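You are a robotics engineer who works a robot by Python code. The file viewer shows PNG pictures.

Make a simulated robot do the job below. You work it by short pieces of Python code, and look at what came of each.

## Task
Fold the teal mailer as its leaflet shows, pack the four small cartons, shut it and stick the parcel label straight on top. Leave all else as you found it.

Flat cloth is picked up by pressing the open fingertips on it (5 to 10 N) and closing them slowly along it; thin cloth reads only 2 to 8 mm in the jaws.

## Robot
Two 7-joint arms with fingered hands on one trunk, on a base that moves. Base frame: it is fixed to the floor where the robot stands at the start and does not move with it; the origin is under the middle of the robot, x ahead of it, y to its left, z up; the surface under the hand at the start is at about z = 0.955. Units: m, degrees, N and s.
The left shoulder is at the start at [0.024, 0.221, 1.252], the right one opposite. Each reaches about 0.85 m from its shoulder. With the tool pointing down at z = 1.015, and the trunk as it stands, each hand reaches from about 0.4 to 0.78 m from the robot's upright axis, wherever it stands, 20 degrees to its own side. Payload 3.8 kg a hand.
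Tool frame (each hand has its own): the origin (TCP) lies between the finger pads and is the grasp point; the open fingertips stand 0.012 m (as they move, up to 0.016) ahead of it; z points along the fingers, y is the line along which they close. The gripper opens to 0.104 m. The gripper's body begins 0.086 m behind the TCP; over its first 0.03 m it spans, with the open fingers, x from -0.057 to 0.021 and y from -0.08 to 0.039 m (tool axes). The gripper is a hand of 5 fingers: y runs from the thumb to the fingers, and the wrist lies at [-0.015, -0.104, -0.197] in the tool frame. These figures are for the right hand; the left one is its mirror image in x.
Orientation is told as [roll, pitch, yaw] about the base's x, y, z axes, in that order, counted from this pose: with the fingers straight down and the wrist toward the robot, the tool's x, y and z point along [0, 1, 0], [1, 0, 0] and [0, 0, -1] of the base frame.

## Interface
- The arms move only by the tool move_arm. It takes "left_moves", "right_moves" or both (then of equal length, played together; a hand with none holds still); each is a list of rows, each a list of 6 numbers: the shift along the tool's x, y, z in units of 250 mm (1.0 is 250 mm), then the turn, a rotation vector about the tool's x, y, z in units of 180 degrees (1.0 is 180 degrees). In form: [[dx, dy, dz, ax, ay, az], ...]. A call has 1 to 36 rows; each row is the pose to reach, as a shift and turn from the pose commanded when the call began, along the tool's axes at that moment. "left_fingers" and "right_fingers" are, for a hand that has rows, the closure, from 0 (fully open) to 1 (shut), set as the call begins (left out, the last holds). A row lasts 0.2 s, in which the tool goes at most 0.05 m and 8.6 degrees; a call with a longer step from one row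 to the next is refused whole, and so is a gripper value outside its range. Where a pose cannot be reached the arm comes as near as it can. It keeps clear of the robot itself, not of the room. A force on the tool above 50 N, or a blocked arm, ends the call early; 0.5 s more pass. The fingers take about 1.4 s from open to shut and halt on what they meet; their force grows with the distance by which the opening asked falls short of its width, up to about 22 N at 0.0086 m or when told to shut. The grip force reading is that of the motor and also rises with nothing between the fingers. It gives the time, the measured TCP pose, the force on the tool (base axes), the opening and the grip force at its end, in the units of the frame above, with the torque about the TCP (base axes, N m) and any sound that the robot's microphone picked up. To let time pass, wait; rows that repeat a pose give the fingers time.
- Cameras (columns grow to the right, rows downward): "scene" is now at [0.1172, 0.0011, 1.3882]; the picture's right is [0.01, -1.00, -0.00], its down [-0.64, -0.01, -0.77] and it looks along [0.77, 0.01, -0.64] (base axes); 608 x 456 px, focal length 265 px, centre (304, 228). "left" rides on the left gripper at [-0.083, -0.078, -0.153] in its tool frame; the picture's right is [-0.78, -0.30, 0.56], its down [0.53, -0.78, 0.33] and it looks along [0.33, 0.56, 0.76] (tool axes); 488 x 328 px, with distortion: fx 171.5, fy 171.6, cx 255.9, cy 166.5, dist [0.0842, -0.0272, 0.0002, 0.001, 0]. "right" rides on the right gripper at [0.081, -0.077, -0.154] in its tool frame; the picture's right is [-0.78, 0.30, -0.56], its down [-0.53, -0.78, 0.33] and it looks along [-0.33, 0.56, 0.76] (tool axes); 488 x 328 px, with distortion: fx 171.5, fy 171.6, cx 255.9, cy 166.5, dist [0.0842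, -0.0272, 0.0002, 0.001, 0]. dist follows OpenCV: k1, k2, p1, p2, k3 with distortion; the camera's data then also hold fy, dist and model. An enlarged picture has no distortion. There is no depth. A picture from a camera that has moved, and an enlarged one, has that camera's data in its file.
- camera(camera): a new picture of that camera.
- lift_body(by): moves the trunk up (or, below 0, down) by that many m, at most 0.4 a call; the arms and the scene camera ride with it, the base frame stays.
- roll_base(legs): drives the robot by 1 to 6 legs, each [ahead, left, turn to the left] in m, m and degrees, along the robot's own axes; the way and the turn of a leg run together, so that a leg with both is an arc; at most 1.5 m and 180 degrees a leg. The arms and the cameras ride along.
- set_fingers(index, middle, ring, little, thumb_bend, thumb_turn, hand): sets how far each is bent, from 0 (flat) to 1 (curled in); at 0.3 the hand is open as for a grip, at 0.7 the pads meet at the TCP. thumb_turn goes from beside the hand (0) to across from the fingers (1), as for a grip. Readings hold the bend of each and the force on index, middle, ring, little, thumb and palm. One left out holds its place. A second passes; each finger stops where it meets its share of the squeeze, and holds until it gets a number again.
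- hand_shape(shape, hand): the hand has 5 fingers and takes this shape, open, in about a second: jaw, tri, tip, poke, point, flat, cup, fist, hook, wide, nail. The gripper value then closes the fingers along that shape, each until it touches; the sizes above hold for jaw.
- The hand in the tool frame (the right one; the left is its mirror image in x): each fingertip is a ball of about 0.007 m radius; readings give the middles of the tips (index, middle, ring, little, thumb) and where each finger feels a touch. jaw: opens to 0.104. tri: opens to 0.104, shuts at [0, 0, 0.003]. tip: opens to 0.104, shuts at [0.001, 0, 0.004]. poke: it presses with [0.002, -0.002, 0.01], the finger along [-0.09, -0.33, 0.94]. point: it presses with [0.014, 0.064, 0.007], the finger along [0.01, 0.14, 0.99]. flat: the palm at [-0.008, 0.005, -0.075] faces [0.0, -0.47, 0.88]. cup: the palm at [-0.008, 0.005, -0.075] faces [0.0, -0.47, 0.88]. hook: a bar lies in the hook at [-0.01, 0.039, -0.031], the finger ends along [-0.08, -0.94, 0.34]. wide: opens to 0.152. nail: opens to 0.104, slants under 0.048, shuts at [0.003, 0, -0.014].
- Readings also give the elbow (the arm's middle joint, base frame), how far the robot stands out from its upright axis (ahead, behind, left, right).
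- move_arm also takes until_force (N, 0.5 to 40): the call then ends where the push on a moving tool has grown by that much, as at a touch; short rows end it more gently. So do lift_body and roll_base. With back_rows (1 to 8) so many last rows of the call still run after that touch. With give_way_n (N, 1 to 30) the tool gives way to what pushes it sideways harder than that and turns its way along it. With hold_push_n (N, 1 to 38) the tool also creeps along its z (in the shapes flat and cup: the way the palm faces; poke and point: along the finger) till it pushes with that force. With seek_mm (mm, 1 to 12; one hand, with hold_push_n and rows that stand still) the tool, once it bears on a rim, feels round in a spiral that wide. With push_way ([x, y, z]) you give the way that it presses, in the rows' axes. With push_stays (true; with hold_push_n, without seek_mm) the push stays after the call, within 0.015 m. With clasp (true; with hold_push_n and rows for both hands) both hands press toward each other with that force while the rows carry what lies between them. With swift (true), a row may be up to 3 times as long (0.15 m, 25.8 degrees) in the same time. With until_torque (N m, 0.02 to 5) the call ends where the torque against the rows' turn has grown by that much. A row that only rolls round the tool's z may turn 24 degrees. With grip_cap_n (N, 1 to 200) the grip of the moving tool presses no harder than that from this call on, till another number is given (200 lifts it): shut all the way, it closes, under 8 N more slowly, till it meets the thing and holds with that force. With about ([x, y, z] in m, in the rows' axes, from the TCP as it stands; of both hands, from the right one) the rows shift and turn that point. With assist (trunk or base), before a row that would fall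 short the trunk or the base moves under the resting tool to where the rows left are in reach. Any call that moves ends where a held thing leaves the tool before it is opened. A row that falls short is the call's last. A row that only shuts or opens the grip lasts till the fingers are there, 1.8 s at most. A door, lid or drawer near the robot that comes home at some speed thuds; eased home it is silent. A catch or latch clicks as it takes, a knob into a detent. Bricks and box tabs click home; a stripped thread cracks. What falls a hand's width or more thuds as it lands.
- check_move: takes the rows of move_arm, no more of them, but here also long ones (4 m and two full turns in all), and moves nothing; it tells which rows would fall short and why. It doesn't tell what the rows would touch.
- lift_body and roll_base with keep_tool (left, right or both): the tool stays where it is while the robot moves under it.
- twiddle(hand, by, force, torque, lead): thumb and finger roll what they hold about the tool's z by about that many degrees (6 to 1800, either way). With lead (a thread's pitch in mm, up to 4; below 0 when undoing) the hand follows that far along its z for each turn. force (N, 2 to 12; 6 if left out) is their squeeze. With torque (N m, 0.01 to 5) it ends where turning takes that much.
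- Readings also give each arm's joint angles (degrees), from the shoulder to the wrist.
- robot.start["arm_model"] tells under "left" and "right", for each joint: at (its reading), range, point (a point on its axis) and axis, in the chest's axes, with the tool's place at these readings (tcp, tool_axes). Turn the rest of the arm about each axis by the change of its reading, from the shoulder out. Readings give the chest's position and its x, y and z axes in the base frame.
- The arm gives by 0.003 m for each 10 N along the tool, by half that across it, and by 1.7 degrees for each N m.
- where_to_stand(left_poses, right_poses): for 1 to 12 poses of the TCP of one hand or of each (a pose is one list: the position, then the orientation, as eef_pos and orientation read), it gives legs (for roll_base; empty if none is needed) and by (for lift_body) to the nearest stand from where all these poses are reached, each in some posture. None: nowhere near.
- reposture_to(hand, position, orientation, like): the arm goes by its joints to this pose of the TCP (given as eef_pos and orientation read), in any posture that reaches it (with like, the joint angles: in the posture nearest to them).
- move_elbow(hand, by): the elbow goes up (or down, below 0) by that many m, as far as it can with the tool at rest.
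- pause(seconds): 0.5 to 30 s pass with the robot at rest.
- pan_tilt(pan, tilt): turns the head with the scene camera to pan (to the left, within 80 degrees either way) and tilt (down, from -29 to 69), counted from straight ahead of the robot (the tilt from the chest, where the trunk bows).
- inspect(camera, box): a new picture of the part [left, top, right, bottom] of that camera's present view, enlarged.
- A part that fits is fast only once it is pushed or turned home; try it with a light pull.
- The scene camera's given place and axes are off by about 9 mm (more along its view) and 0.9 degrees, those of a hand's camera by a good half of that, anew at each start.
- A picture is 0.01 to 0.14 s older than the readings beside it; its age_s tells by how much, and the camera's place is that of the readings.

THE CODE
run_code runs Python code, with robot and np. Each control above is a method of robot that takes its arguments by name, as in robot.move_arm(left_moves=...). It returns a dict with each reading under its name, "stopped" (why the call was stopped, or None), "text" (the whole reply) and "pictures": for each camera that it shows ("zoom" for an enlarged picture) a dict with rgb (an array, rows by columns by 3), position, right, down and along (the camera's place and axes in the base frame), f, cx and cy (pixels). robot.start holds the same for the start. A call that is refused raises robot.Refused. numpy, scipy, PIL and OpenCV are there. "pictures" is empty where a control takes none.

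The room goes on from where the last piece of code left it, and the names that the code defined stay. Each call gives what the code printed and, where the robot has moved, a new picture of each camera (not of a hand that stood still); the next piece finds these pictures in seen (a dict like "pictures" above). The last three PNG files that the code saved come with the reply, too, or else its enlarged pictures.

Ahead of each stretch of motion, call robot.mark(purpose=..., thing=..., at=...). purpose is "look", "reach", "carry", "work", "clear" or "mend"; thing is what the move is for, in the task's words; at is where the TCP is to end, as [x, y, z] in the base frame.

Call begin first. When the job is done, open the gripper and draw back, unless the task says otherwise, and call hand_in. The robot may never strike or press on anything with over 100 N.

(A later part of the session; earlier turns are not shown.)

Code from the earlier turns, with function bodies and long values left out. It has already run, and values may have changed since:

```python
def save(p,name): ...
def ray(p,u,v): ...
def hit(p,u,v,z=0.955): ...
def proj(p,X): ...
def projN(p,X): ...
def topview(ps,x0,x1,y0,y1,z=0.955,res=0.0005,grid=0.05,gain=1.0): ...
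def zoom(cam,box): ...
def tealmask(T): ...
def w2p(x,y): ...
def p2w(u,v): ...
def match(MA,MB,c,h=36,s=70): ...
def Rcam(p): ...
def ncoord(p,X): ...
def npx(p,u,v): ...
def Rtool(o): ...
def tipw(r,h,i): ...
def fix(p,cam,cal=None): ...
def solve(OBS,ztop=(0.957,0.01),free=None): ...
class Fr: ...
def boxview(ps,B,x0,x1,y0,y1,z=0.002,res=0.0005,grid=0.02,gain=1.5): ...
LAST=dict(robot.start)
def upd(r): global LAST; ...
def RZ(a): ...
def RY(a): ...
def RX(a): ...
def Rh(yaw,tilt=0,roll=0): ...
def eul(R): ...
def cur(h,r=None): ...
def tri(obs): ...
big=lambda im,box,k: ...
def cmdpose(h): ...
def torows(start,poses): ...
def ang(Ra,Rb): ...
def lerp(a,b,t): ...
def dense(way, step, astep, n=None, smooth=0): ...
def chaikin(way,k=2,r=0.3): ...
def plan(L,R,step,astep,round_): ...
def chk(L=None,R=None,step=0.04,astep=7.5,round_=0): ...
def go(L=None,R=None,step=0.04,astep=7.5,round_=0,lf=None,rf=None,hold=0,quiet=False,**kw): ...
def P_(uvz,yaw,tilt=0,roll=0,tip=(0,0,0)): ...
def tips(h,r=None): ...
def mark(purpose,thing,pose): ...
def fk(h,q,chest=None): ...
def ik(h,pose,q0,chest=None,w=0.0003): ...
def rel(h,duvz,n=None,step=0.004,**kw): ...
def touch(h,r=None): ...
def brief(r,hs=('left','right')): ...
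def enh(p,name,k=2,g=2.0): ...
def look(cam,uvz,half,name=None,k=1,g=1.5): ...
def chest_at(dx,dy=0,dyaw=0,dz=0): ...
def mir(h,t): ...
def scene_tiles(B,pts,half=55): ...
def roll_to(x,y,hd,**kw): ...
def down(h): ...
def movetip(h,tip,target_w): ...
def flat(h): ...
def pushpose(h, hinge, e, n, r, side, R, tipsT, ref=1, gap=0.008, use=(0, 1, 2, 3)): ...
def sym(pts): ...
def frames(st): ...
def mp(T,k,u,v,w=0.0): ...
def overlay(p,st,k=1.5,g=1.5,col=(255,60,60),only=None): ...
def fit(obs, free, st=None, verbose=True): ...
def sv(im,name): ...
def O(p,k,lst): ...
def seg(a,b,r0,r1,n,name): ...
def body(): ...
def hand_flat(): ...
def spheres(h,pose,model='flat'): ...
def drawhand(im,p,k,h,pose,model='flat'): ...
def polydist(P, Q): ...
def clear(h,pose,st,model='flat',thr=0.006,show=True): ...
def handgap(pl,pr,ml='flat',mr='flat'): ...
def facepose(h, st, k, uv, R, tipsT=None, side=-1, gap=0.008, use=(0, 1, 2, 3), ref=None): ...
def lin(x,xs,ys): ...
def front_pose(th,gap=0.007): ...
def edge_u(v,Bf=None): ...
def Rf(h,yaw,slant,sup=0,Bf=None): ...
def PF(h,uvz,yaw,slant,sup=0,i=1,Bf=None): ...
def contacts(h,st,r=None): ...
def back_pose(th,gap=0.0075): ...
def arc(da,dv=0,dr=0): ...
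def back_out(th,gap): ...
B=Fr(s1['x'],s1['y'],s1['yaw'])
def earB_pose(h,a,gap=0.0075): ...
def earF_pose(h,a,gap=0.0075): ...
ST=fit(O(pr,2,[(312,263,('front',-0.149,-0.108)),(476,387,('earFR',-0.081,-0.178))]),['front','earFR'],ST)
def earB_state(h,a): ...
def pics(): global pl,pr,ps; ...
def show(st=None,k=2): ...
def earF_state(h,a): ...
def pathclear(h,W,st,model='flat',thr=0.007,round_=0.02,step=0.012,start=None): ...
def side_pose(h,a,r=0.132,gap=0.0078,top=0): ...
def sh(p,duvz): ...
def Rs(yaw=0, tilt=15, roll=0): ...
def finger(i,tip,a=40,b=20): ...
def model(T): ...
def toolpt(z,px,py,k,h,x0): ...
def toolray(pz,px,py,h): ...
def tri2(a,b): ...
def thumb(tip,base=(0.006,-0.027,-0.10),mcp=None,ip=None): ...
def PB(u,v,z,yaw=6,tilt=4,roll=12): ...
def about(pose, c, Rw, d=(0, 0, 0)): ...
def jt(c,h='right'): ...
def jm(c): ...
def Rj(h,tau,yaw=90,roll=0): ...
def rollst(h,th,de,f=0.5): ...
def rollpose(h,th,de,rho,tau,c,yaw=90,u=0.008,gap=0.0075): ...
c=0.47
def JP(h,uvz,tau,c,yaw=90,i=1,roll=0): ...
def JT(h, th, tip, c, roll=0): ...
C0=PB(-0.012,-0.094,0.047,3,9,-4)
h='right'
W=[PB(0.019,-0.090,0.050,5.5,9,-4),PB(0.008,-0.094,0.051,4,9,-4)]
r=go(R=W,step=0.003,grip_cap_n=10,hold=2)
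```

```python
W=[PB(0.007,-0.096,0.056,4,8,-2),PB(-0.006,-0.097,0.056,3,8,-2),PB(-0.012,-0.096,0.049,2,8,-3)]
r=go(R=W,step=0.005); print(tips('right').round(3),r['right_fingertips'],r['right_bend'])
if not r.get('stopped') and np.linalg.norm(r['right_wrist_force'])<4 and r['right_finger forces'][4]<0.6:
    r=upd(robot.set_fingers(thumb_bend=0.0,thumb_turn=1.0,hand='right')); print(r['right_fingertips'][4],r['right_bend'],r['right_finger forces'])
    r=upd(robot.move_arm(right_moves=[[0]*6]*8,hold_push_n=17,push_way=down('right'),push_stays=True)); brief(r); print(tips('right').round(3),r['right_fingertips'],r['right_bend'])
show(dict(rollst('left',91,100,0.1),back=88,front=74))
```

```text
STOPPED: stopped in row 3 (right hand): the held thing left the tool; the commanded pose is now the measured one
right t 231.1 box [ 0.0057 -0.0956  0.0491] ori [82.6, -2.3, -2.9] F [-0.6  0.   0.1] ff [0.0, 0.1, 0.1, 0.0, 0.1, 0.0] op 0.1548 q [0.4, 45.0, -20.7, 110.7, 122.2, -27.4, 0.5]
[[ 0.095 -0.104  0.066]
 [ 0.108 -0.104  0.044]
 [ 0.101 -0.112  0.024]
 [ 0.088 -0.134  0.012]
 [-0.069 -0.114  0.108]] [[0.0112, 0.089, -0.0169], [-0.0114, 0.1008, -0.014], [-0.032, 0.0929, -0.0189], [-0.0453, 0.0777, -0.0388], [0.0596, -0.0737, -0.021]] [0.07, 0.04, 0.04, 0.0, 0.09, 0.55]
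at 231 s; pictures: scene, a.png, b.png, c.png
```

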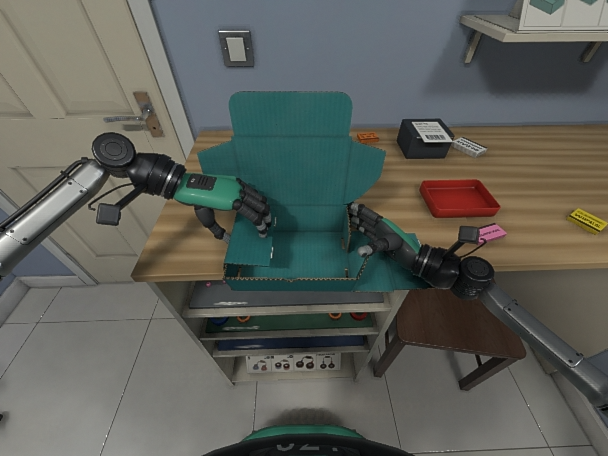

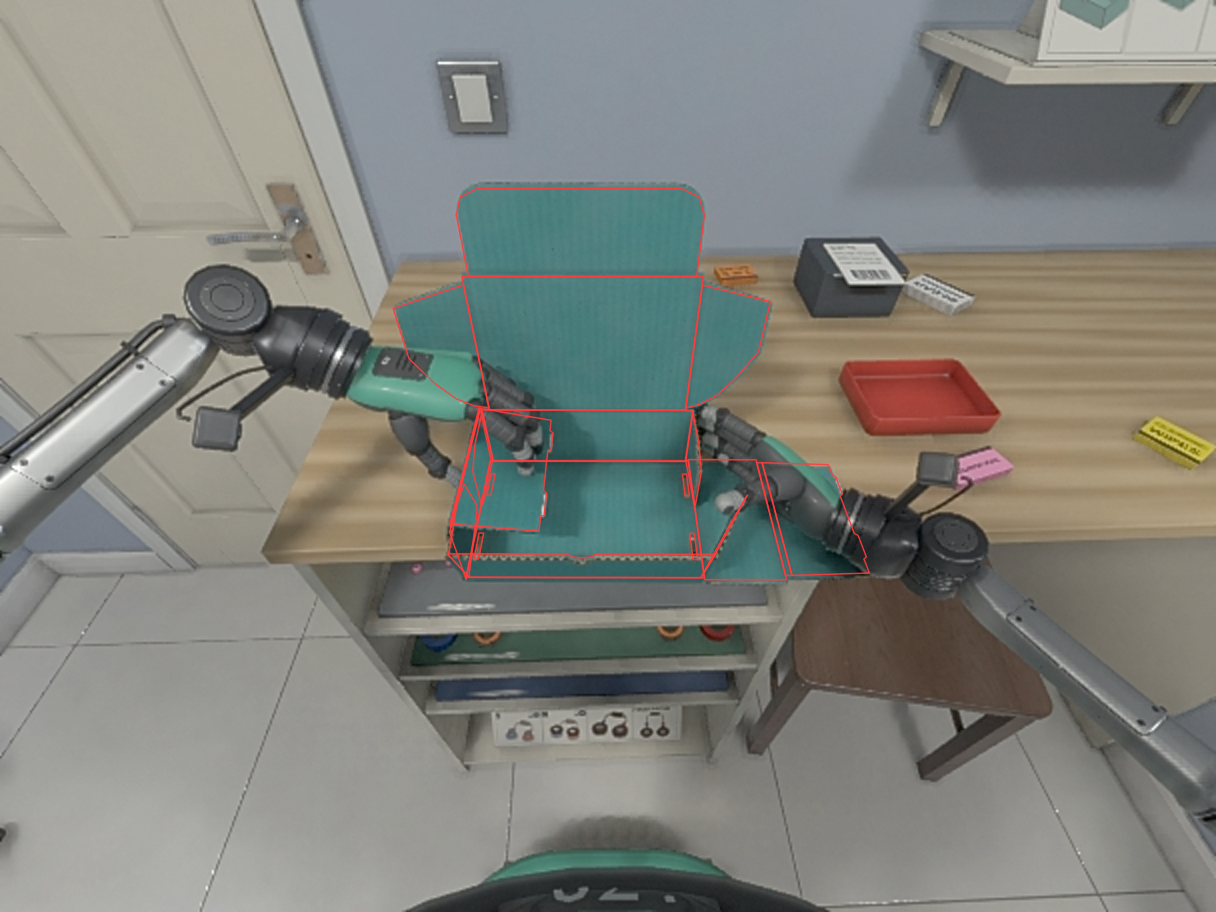

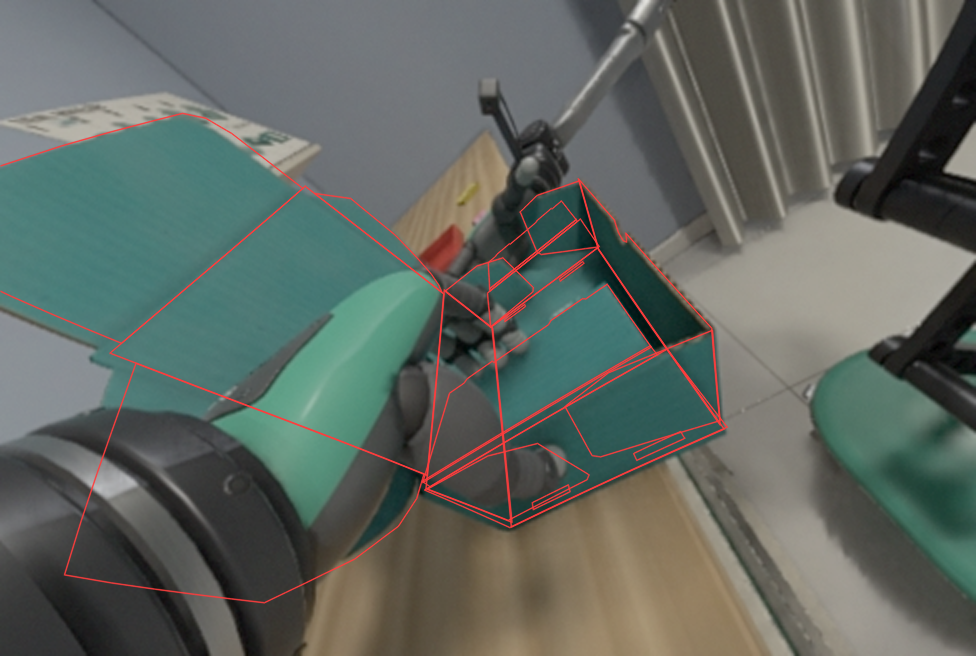

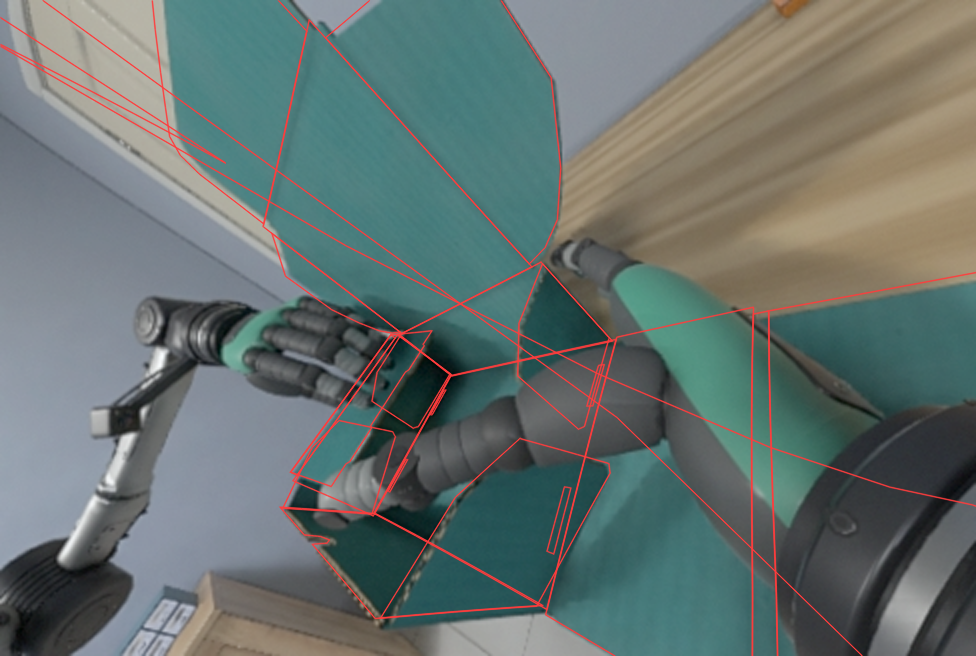

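```python
W=[PB(0.004,-0.097,0.056,4,8,-2),PB(-0.005,-0.097,0.055,3,8,-2),PB(-0.010,-0.096,0.049,2,8,-3)]
r=go(R=W,step=0.005); print(tips('right').round(3),r['right_fingertips'],r['right_bend'])
if not r.get('stopped') and np.linalg.norm(r['right_wrist_force'])<4 and r['right_finger forces'][4]<0.6:
    r=upd(robot.set_fingers(thumb_bend=0.0,thumb_turn=1.0,hand='right')); print(r['right_fingertips'][4],r['right_bend'],r['right_finger forces'])
    r=upd(robot.move_arm(right_moves=[[0]*6]*8,hold_push_n=17,push_way=down('right'),push_stays=True)); brief(r); print(tips('right').round(3),r['right_fingertips'],r['right_bend'])
show(dict(rollst('left',91,100,0.1),back=88,front=74))
```

```text
right t 233.5 box [-0.0108 -0.0951  0.05  ] ori [81.9, -2.6, -4.9] F [ 1.4 -0.9 -0.5] ff [1.6, 0.0, 0.0, 0.0, 0.0, 0.0] op 0.1576 q [-4.4, 46.7, -18.8, 115.1, 121.3, -23.8, 0.5]
   touch [[0.0103, 0.0865, -0.0172], None, None, None, None]
[[ 0.08  -0.109  0.067]
 [ 0.091 -0.108  0.045]
 [ 0.084 -0.115  0.025]
 [ 0.07  -0.137  0.014]
 [-0.087 -0.111  0.109]] [[0.01, 0.0909, -0.0189], [-0.0115, 0.1013, -0.015], [-0.032, 0.0929, -0.0189], [-0.0453, 0.0777, -0.0388], [0.0595, -0.0741, -0.022]] [0.05, 0.04, 0.04, 0.0, 0.07, 0.56]
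[0.0302, -0.0812, -0.0137] [0.03, 0.04, 0.04, 0.0, 0.04, 0.83] [0.0, 0.0, 0.0, 0.0, 6.1, 0.0]
left t 237.2 box [-0.003   0.0868  0.0728] ori [0.7, -18.6, -97.3] F [-0.6  0.4  8.6] ff [0.0, 7.1, 0.0, 0.0, 0.7, 0.0] op 0.0555 q [39.7, 49.8, -35.5, 105.0, 106.4, -71.9, -56.6]
   touch [None, [0.0105, 0.0339, 0.0121], None, None, [0.0006, -0.0288, 0.0052]]
right t 237.2 box [-0.0101 -0.0957  0.0462] ori [81.7, -2.2, -4.5] F [-0.3 -1.6 17. ] ff [0.1, 0.1, 0.0, 3.1, 11.8, 2.5] op 0.1613 q [-4.2, 46.4, -19.2, 114.4, 121.1, -24.4, 0.6]
   touch [None, None, None, [-0.0546, 0.0457, -0.063], [0.0292, -0.08, -0.0122]]
[[ 0.083 -0.111  0.062]
 [ 0.092 -0.108  0.041]
 [ 0.085 -0.115  0.021]
 [ 0.071 -0.136  0.009]
 [-0.093 -0.108  0.079]] [[0.0097, 0.093, -0.0208], [-0.0115, 0.1013, -0.015], [-0.032, 0.0929, -0.0189], [-0.0458, 0.0782, -0.038], [0.0341, -0.0816, -0.0137]] [0.02, 0.04, 0.04, 0.0, 0.0, 0.8]
at 237 s; pictures: scene, right, a.png, b.png, c.png
```

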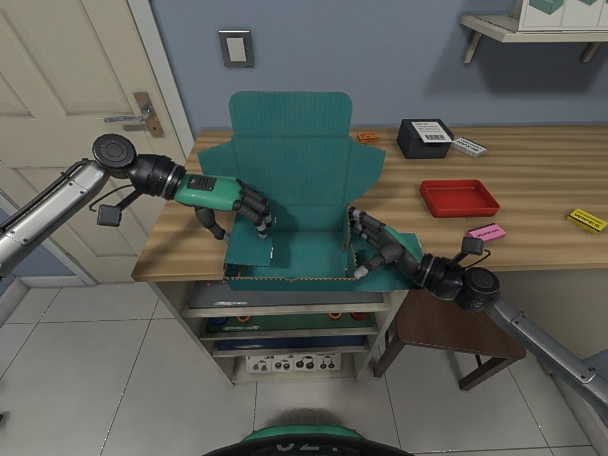

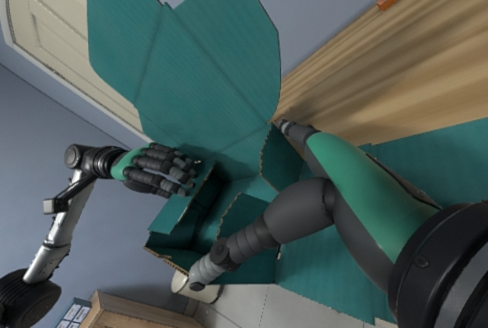

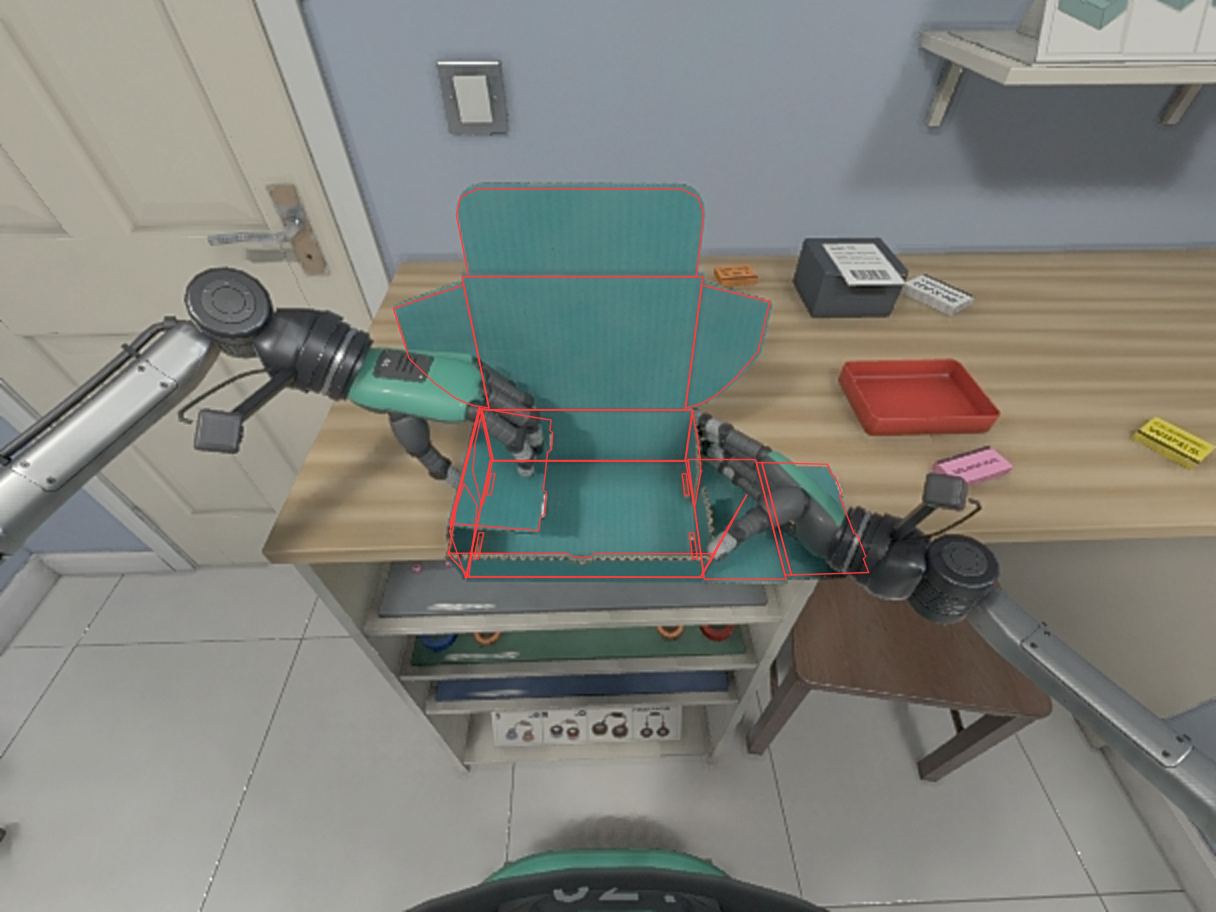

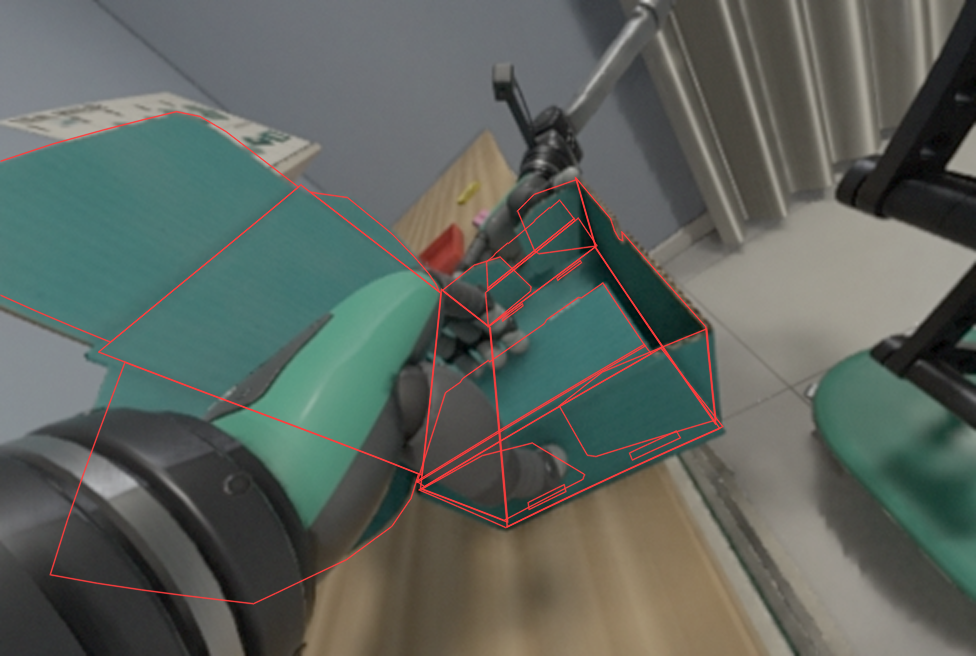

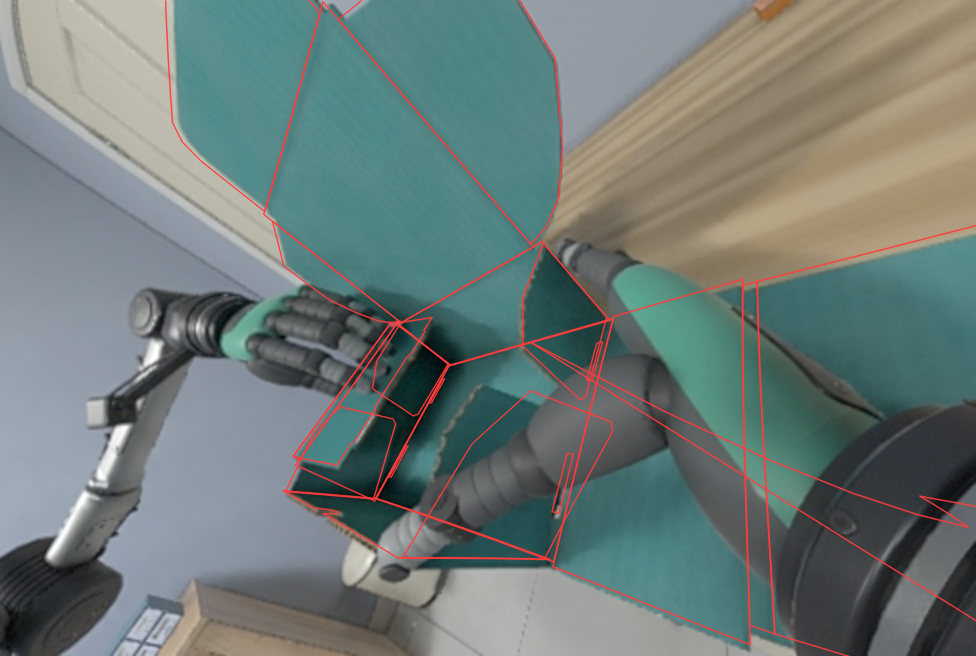

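```python
p0=cur('right'); W=[sh(p0,d) for d in [(0,-0.003,0.003),(0,-0.007,0.004),(0,-0.010,0.004)]]
r=upd(robot.move_arm(right_moves=torows(p0,W+[W[-1]]*5),grip_cap_n=8)); brief(r); print(tips('right').round(3),r['right_fingertips'],r['right_bend'])
ST['earFR']=88.
show(dict(rollst('left',91,100,0.1),back=88,front=74))
```

```text
left t 239.1 box [-0.0022  0.0861  0.073 ] ori [0.7, -18.6, -97.4] F [0.5 1.2 6.6] ff [0.1, 6.3, 0.1, 0.0, 0.7, 0.0] op 0.0554 q [39.7, 49.8, -35.5, 105.1, 106.4, -71.9, -56.5]
   touch [None, [0.0092, 0.0339, 0.0118], None, None, [-0.0007, -0.0282, 0.0054]]
right t 239.1 box [-0.0106 -0.104   0.0461] ori [81.7, -3.2, -4.5] F [-0.7  0.6  4.5] ff [0.1, 0.1, 0.0, 1.1, 0.8, 2.1] op 0.1597 q [-5.9, 45.4, -16.5, 113.9, 122.3, -26.5, -2.1]
   touch [None, None, None, [-0.0547, 0.0361, -0.0681], [0.0018, -0.0762, -0.001]]
[[ 0.085 -0.121  0.065]
 [ 0.092 -0.116  0.043]
 [ 0.085 -0.123  0.022]
 [ 0.071 -0.145  0.01 ]
 [-0.088 -0.116  0.043]] [[0.0103, 0.0954, -0.023], [-0.0115, 0.1013, -0.015], [-0.032, 0.0929, -0.0189], [-0.0463, 0.0773, -0.0384], [-0.0002, -0.0776, -0.0082]] [0.0, 0.04, 0.04, 0.0, 0.03, 0.98]
at 239 s; pictures: scene, right, a.png, b.png, c.png
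```

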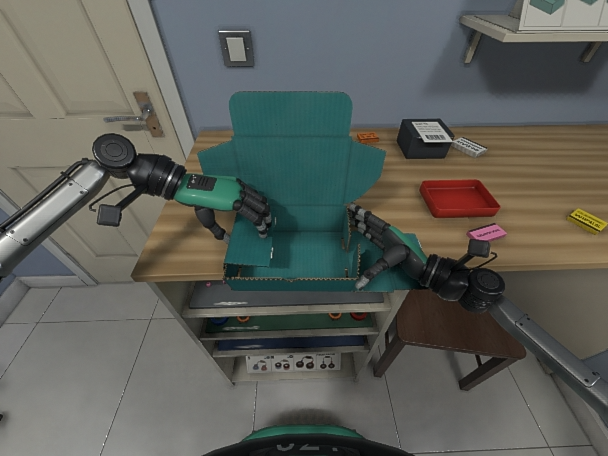

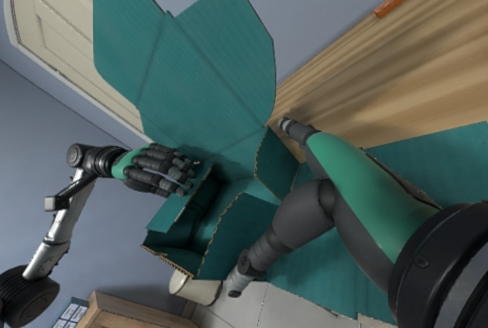

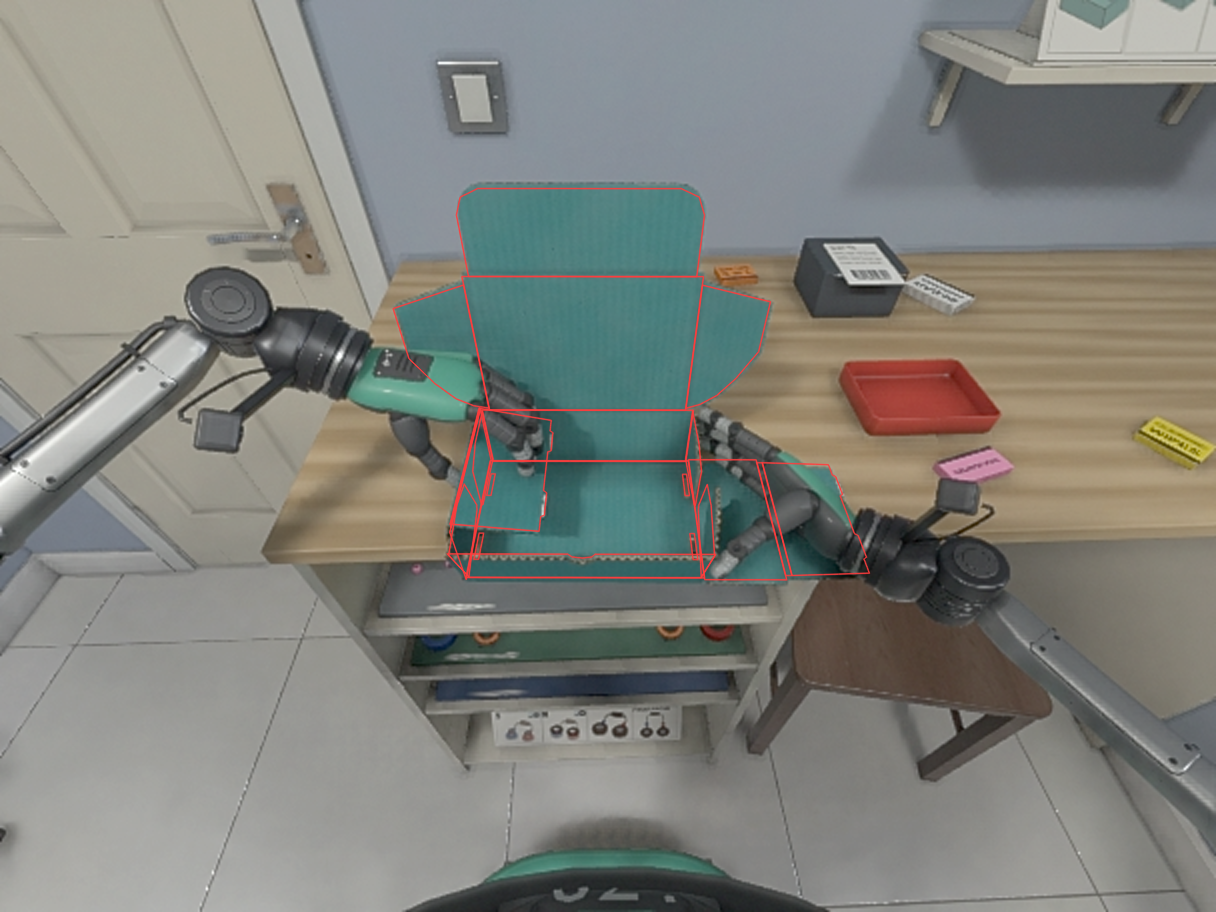

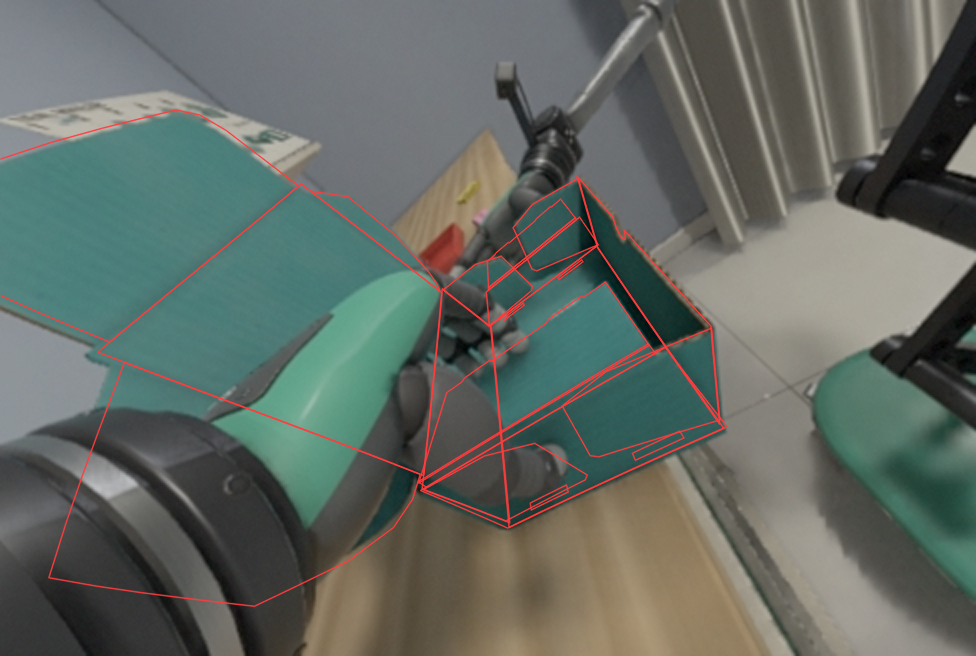

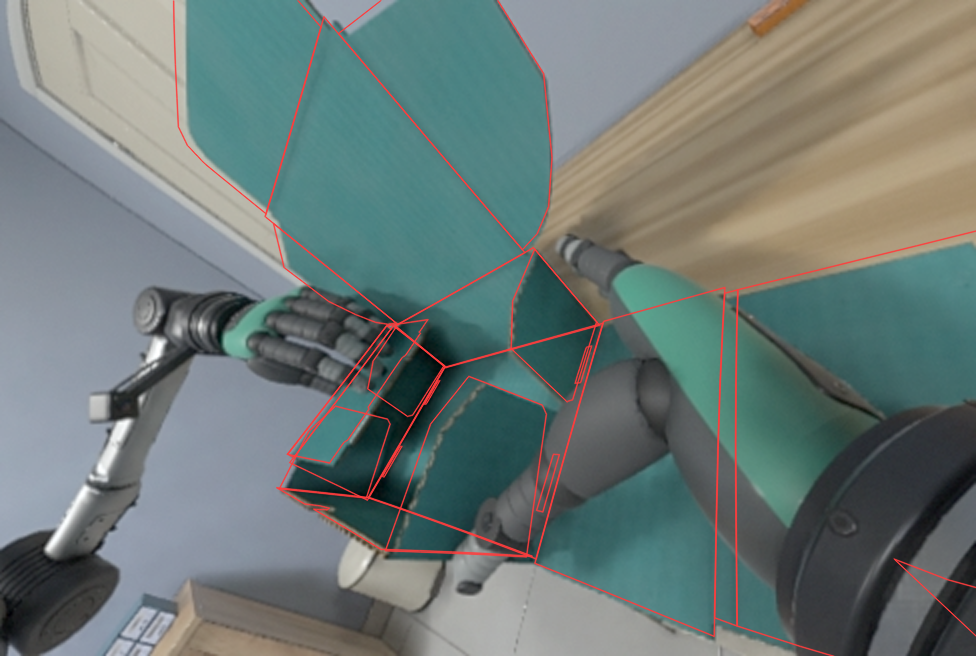

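```python
r=upd(robot.set_fingers(thumb_bend=0.0,thumb_turn=1.0,hand='right')); print(r['right_fingertips'][4],r['right_bend'],r['right_finger forces'])
W=[PB(-0.015,-0.104,0.0495,0,8,-3),PB(-0.0145,-0.099,0.0495,0,8,-3),PB(-0.0115,-0.0945,0.048,0.5,8,-3)]
r=go(R=W,step=0.004); print(tips('right').round(3),r['right_fingertips'],r['right_bend'])
if not r.get('stopped'):
    r=upd(robot.move_arm(right_moves=[[0]*6]*4,hold_push_n=19,push_way=down('right'),push_stays=True)); brief(r); print(tips('right').round(3),r['right_fingertips'],r['right_bend'])
ST['earFR']=80.
show(dict(rollst('left',91,100,0.1),back=88,front=74))
```

```text
[0.0046, -0.0792, -0.0079] [0.0, 0.04, 0.04, 0.0, 0.02, 0.96] [0.0, 0.1, 0.0, 1.2, 1.6, 2.1]
STOPPED: stopped in row 5 (right hand): the held thing left the tool; the commanded pose is now the measured one
right t 241.8 box [-0.0138 -0.1026  0.048 ] ori [82.0, -2.8, -6.7] F [-0.3 -1.7 -0.5] ff [0.0, 0.1, 0.1, 0.0, 1.7, 0.2] op 0.1601 q [-8.1, 46.1, -16.4, 116.5, 121.3, -22.7, -0.7]
   touch [None, None, None, None, [0.0001, -0.0754, -0.0032]]
[[ 0.081 -0.123  0.066]
 [ 0.088 -0.118  0.044]
 [ 0.081 -0.125  0.024]
 [ 0.067 -0.146  0.012]
 [-0.092 -0.111  0.045]] [[0.0103, 0.0954, -0.023], [-0.0115, 0.1013, -0.015], [-0.032, 0.0929, -0.0189], [-0.046, 0.0786, -0.0379], [-0.0006, -0.0787, -0.0084]] [0.0, 0.04, 0.04, 0.0, 0.03, 0.99]
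at 242 s; pictures: scene, right, a.png, b.png, c.png
```

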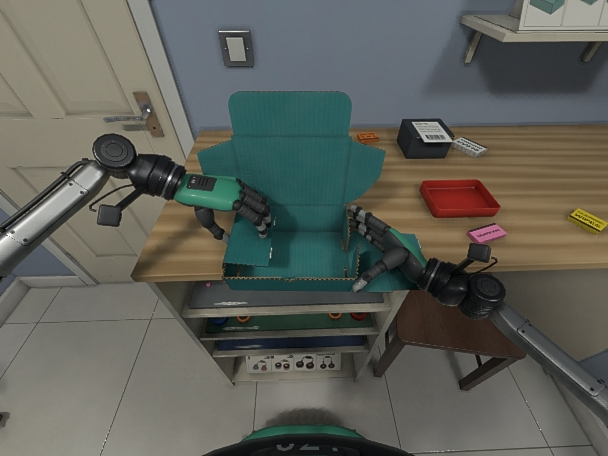

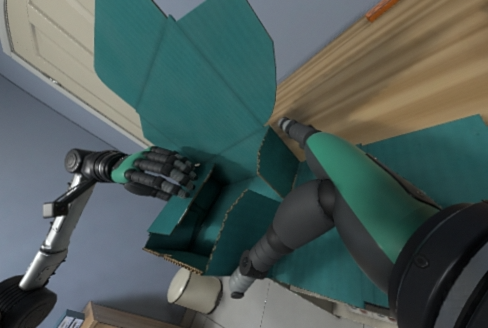

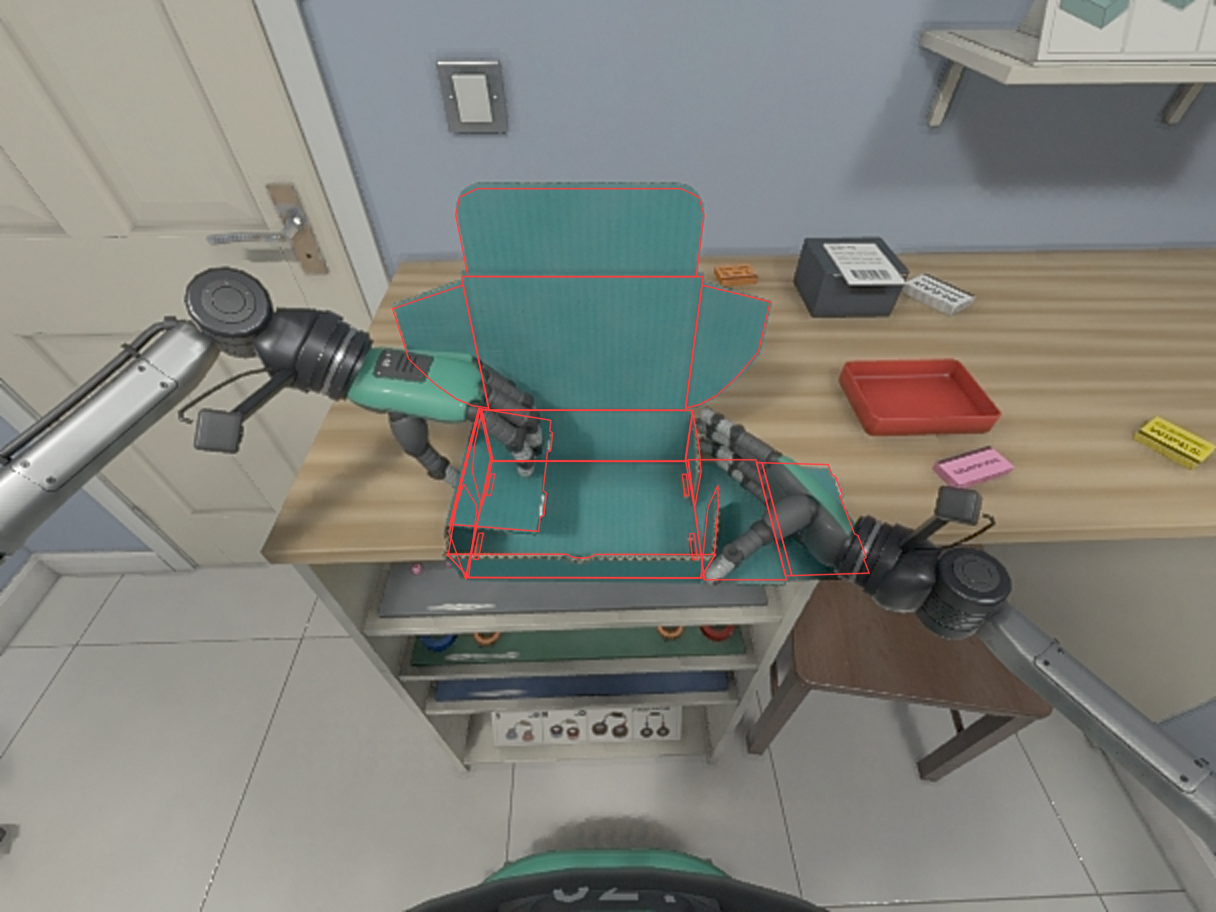

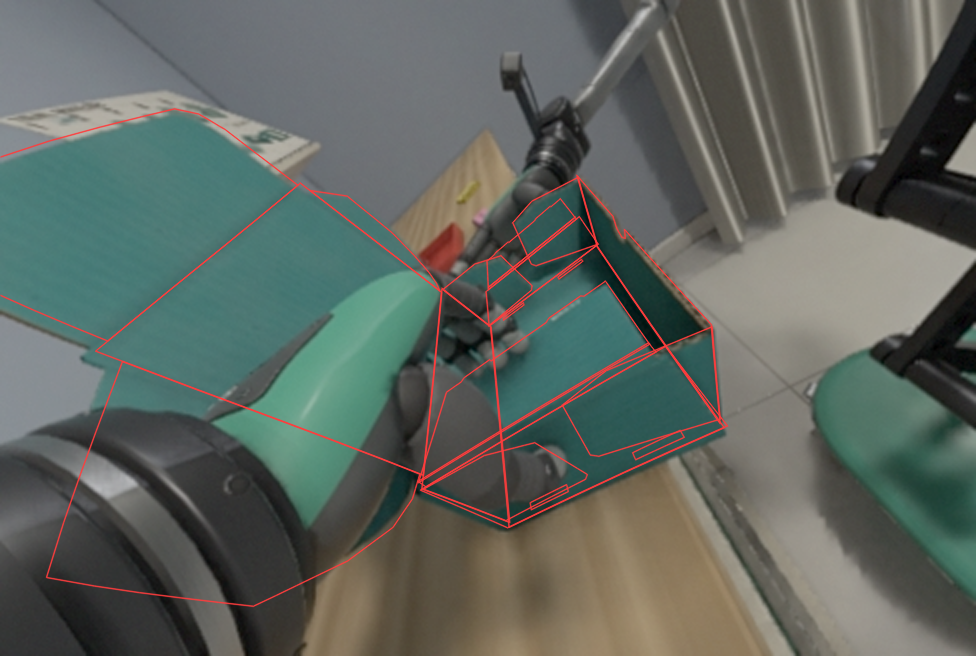

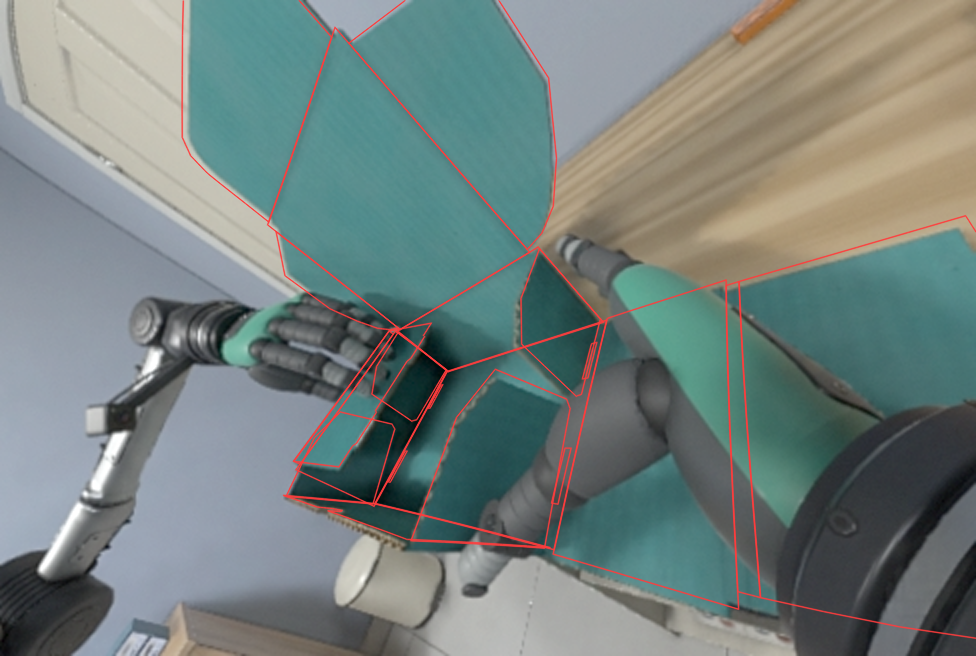

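```python
W=[PB(-0.018,-0.1035,0.050,0,8,-3),PB(-0.021,-0.100,0.050,0,8,-3),PB(-0.0195,-0.0965,0.048,0,8,-3)]
r=go(R=W,step=0.004); print(tips('right').round(3),r['right_fingertips'],r['right_bend'])
if not r.get('stopped'):
    r=upd(robot.move_arm(right_moves=[[0]*6]*4,hold_push_n=19,push_way=down('right'),push_stays=True)); brief(r); print(tips('right').round(3),r['right_fingertips'],r['right_bend'])
show(dict(rollst('left',91,100,0.1),back=88,front=74))
```

```text
right t 243.1 box [-0.0188 -0.095   0.0473] ori [82.1, -2.6, -6.6] F [-0.5 -0.4  0.1] ff [0.0, 0.0, 0.1, 0.1, 0.8, 0.2] op 0.1601 q [-8.5, 46.2, -17.2, 117.7, 120.3, -21.3, -0.1]
   touch [None, None, None, None, [-0.0035, -0.0686, -0.0089]]
[[ 0.076 -0.116  0.065]
 [ 0.083 -0.111  0.043]
 [ 0.076 -0.117  0.022]
 [ 0.062 -0.138  0.011]
 [-0.097 -0.106  0.039]] [[0.0103, 0.0954, -0.023], [-0.0115, 0.1013, -0.015], [-0.032, 0.0929, -0.0189], [-0.046, 0.0786, -0.0379], [-0.0061, -0.079, -0.0095]] [0.0, 0.04, 0.04, 0.0, 0.02, 1.0]
left t 244.5 box [-0.0028  0.0872  0.0716] ori [0.9, -18.6, -97.2] F [0.3 1.3 7.6] ff [0.1, 6.7, 0.0, 0.0, 1.1, 0.1] op 0.0549 q [39.6, 49.7, -35.5, 104.8, 106.3, -71.8, -56.7]
   touch [None, [0.0086, 0.034, 0.0117], None, None, [0.0006, -0.0295, 0.0054]]
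right t 244.5 box [-0.0195 -0.0937  0.0416] ori [80.0, -4.0, -6.7] F [-1.9  3.1 15.4] ff [0.0, 0.1, 0.0, 6.2, 0.4, 10.4] op 0.1612 q [-8.3, 46.1, -17.7, 117.3, 118.9, -21.1, -1.2]
   touch [None, None, None, [-0.0538, 0.0373, -0.0675], [-0.0027, -0.0673, -0.01]]
[[ 0.075 -0.115  0.063]
 [ 0.082 -0.11   0.04 ]
 [ 0.075 -0.117  0.02 ]
 [ 0.062 -0.138  0.009]
 [-0.097 -0.103  0.033]] [[0.0106, 0.0957, -0.0238], [-0.0115, 0.1013, -0.015], [-0.032, 0.0929, -0.0189], [-0.0452, 0.0787, -0.0376], [-0.0042, -0.078, -0.008]] [0.0, 0.04, 0.04, 0.0, 0.03, 1.0]
at 244 s; pictures: scene, right, a.png, b.png, c.png
```

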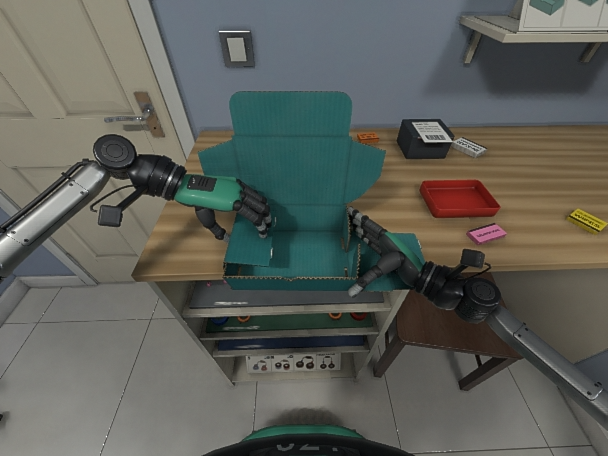

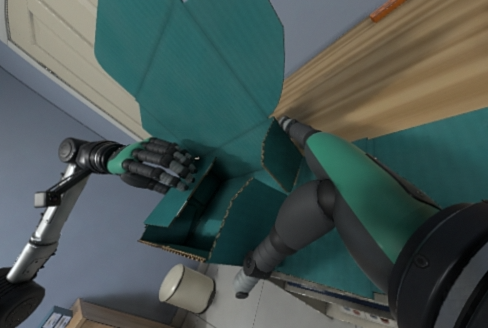

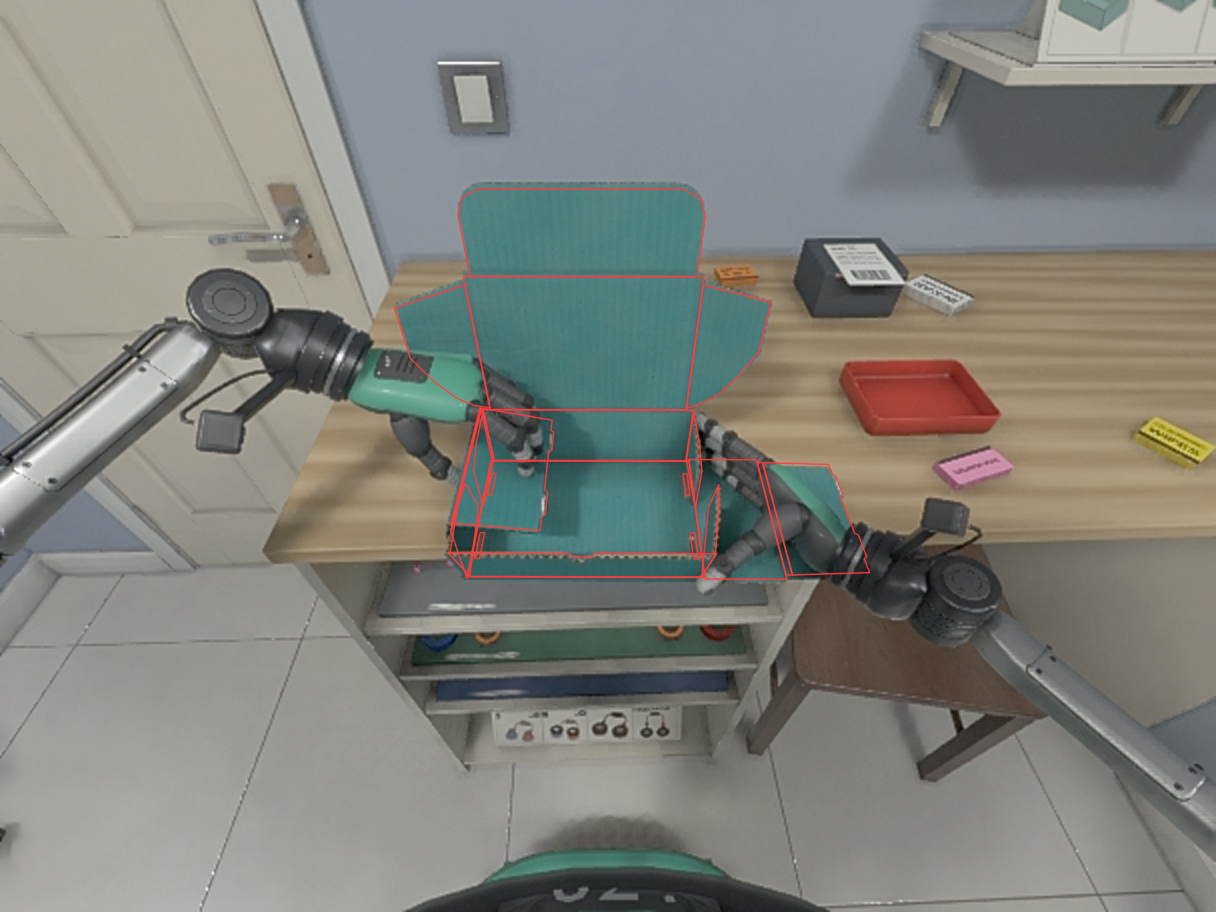

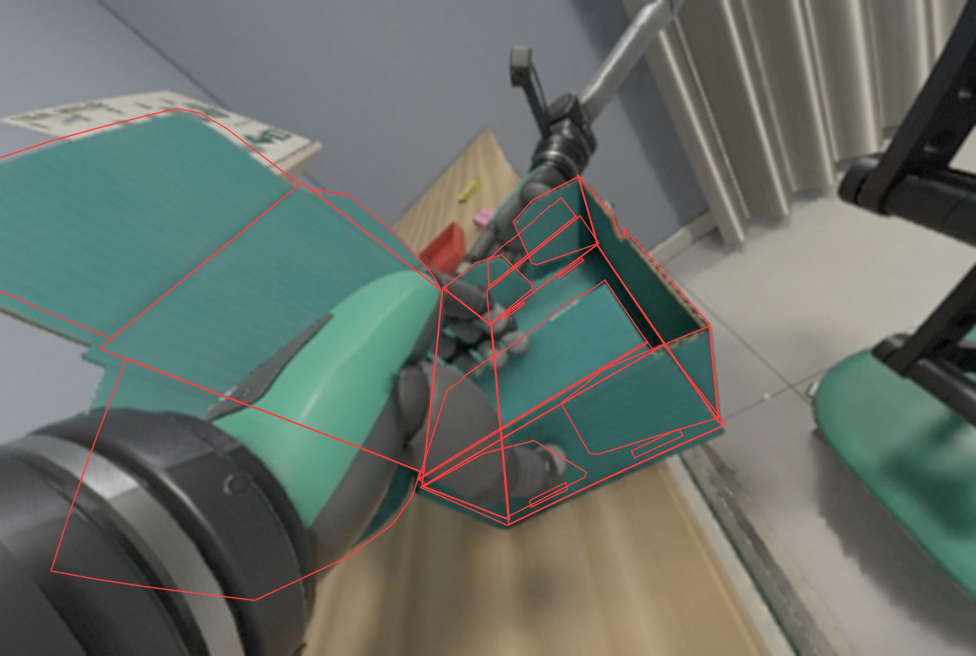

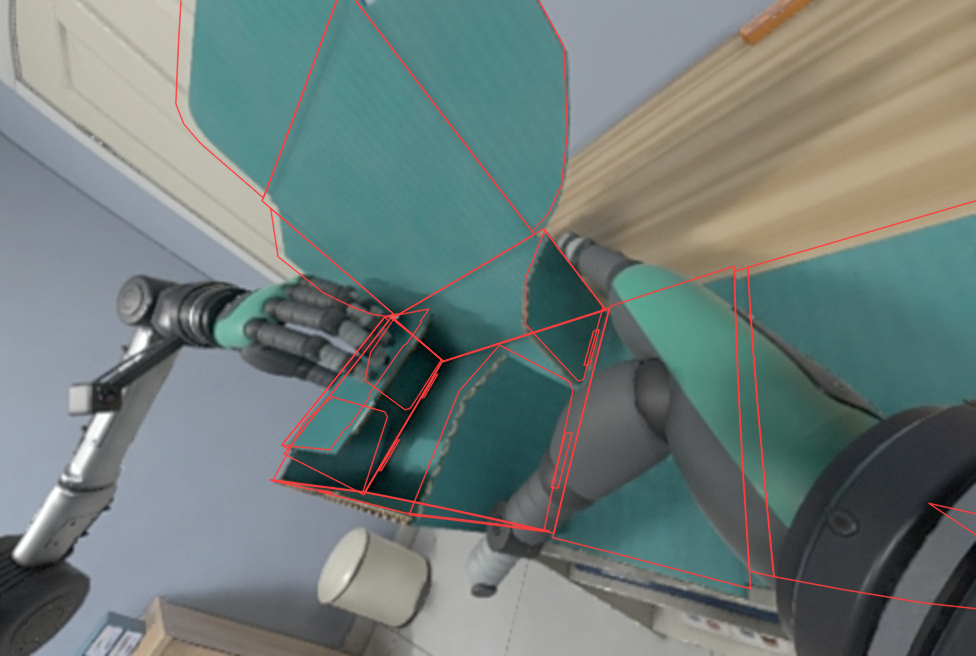

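```python
mark('work','front wall of the mailer',cur('right'))
r=upd(robot.set_fingers(thumb_bend=0.2,thumb_turn=0.95,hand='right')); brief(r); print(r['right_fingertips'][4],r['right_bend'])
p0=cur('left'); c0=B.l(p0[0]+p0[1]@np.array(LAST['left_fingertips'][4]))
W=[about(p0,c0,RX(-3),(0,-0.001,0.001)),about(p0,c0,RX(-6),(0,-0.002,0.002))]
print([B.l(w[0]+jt(c,'left')@w[1].T)[[1,4]].round(3).tolist() if False else B.l(w[0]+jt(0.47,'left')@w[1].T)[[1,4]].round(3).tolist() for w in [p0]+W])
```

```text
left t 245.6 box [-0.0028  0.0867  0.0713] ori [0.9, -18.5, -97.2] F [1.8 0.1 7.6] ff [0.0, 5.7, 0.0, 0.1, 1.4, 0.1] op 0.0555 q [39.6, 49.7, -35.6, 104.8, 106.2, -71.8, -56.7]
   touch [None, [0.0095, 0.0337, 0.0123], None, None, [0.0003, -0.0289, 0.0055]]
right t 245.6 box [-0.0207 -0.0952  0.0419] ori [80.2, -4.0, -6.2] F [-3.9 -0.2 16.5] ff [2.5, 0.9, 0.1, 5.1, 8.7, 12.0] op 0.1559 q [-8.4, 45.9, -17.4, 117.1, 119.3, -22.0, -1.6]
   touch [[0.0124, 0.0943, -0.0172], [-0.0099, 0.0961, -0.0119], None, [-0.0543, 0.0366, -0.0697], [-0.0027, -0.0661, -0.0092]]
[-0.0034, -0.0748, -0.0064] [0.02, 0.04, 0.04, 0.0, 0.15, 1.0]
[[[0.008, 0.053, 0.079], [-0.003, 0.12, 0.058]], [[0.008, 0.053, 0.083], [-0.003, 0.119, 0.059]], [[0.008, 0.053, 0.088], [-0.003, 0.118, 0.06]]]
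at 246 s; pictures: scene, right
```

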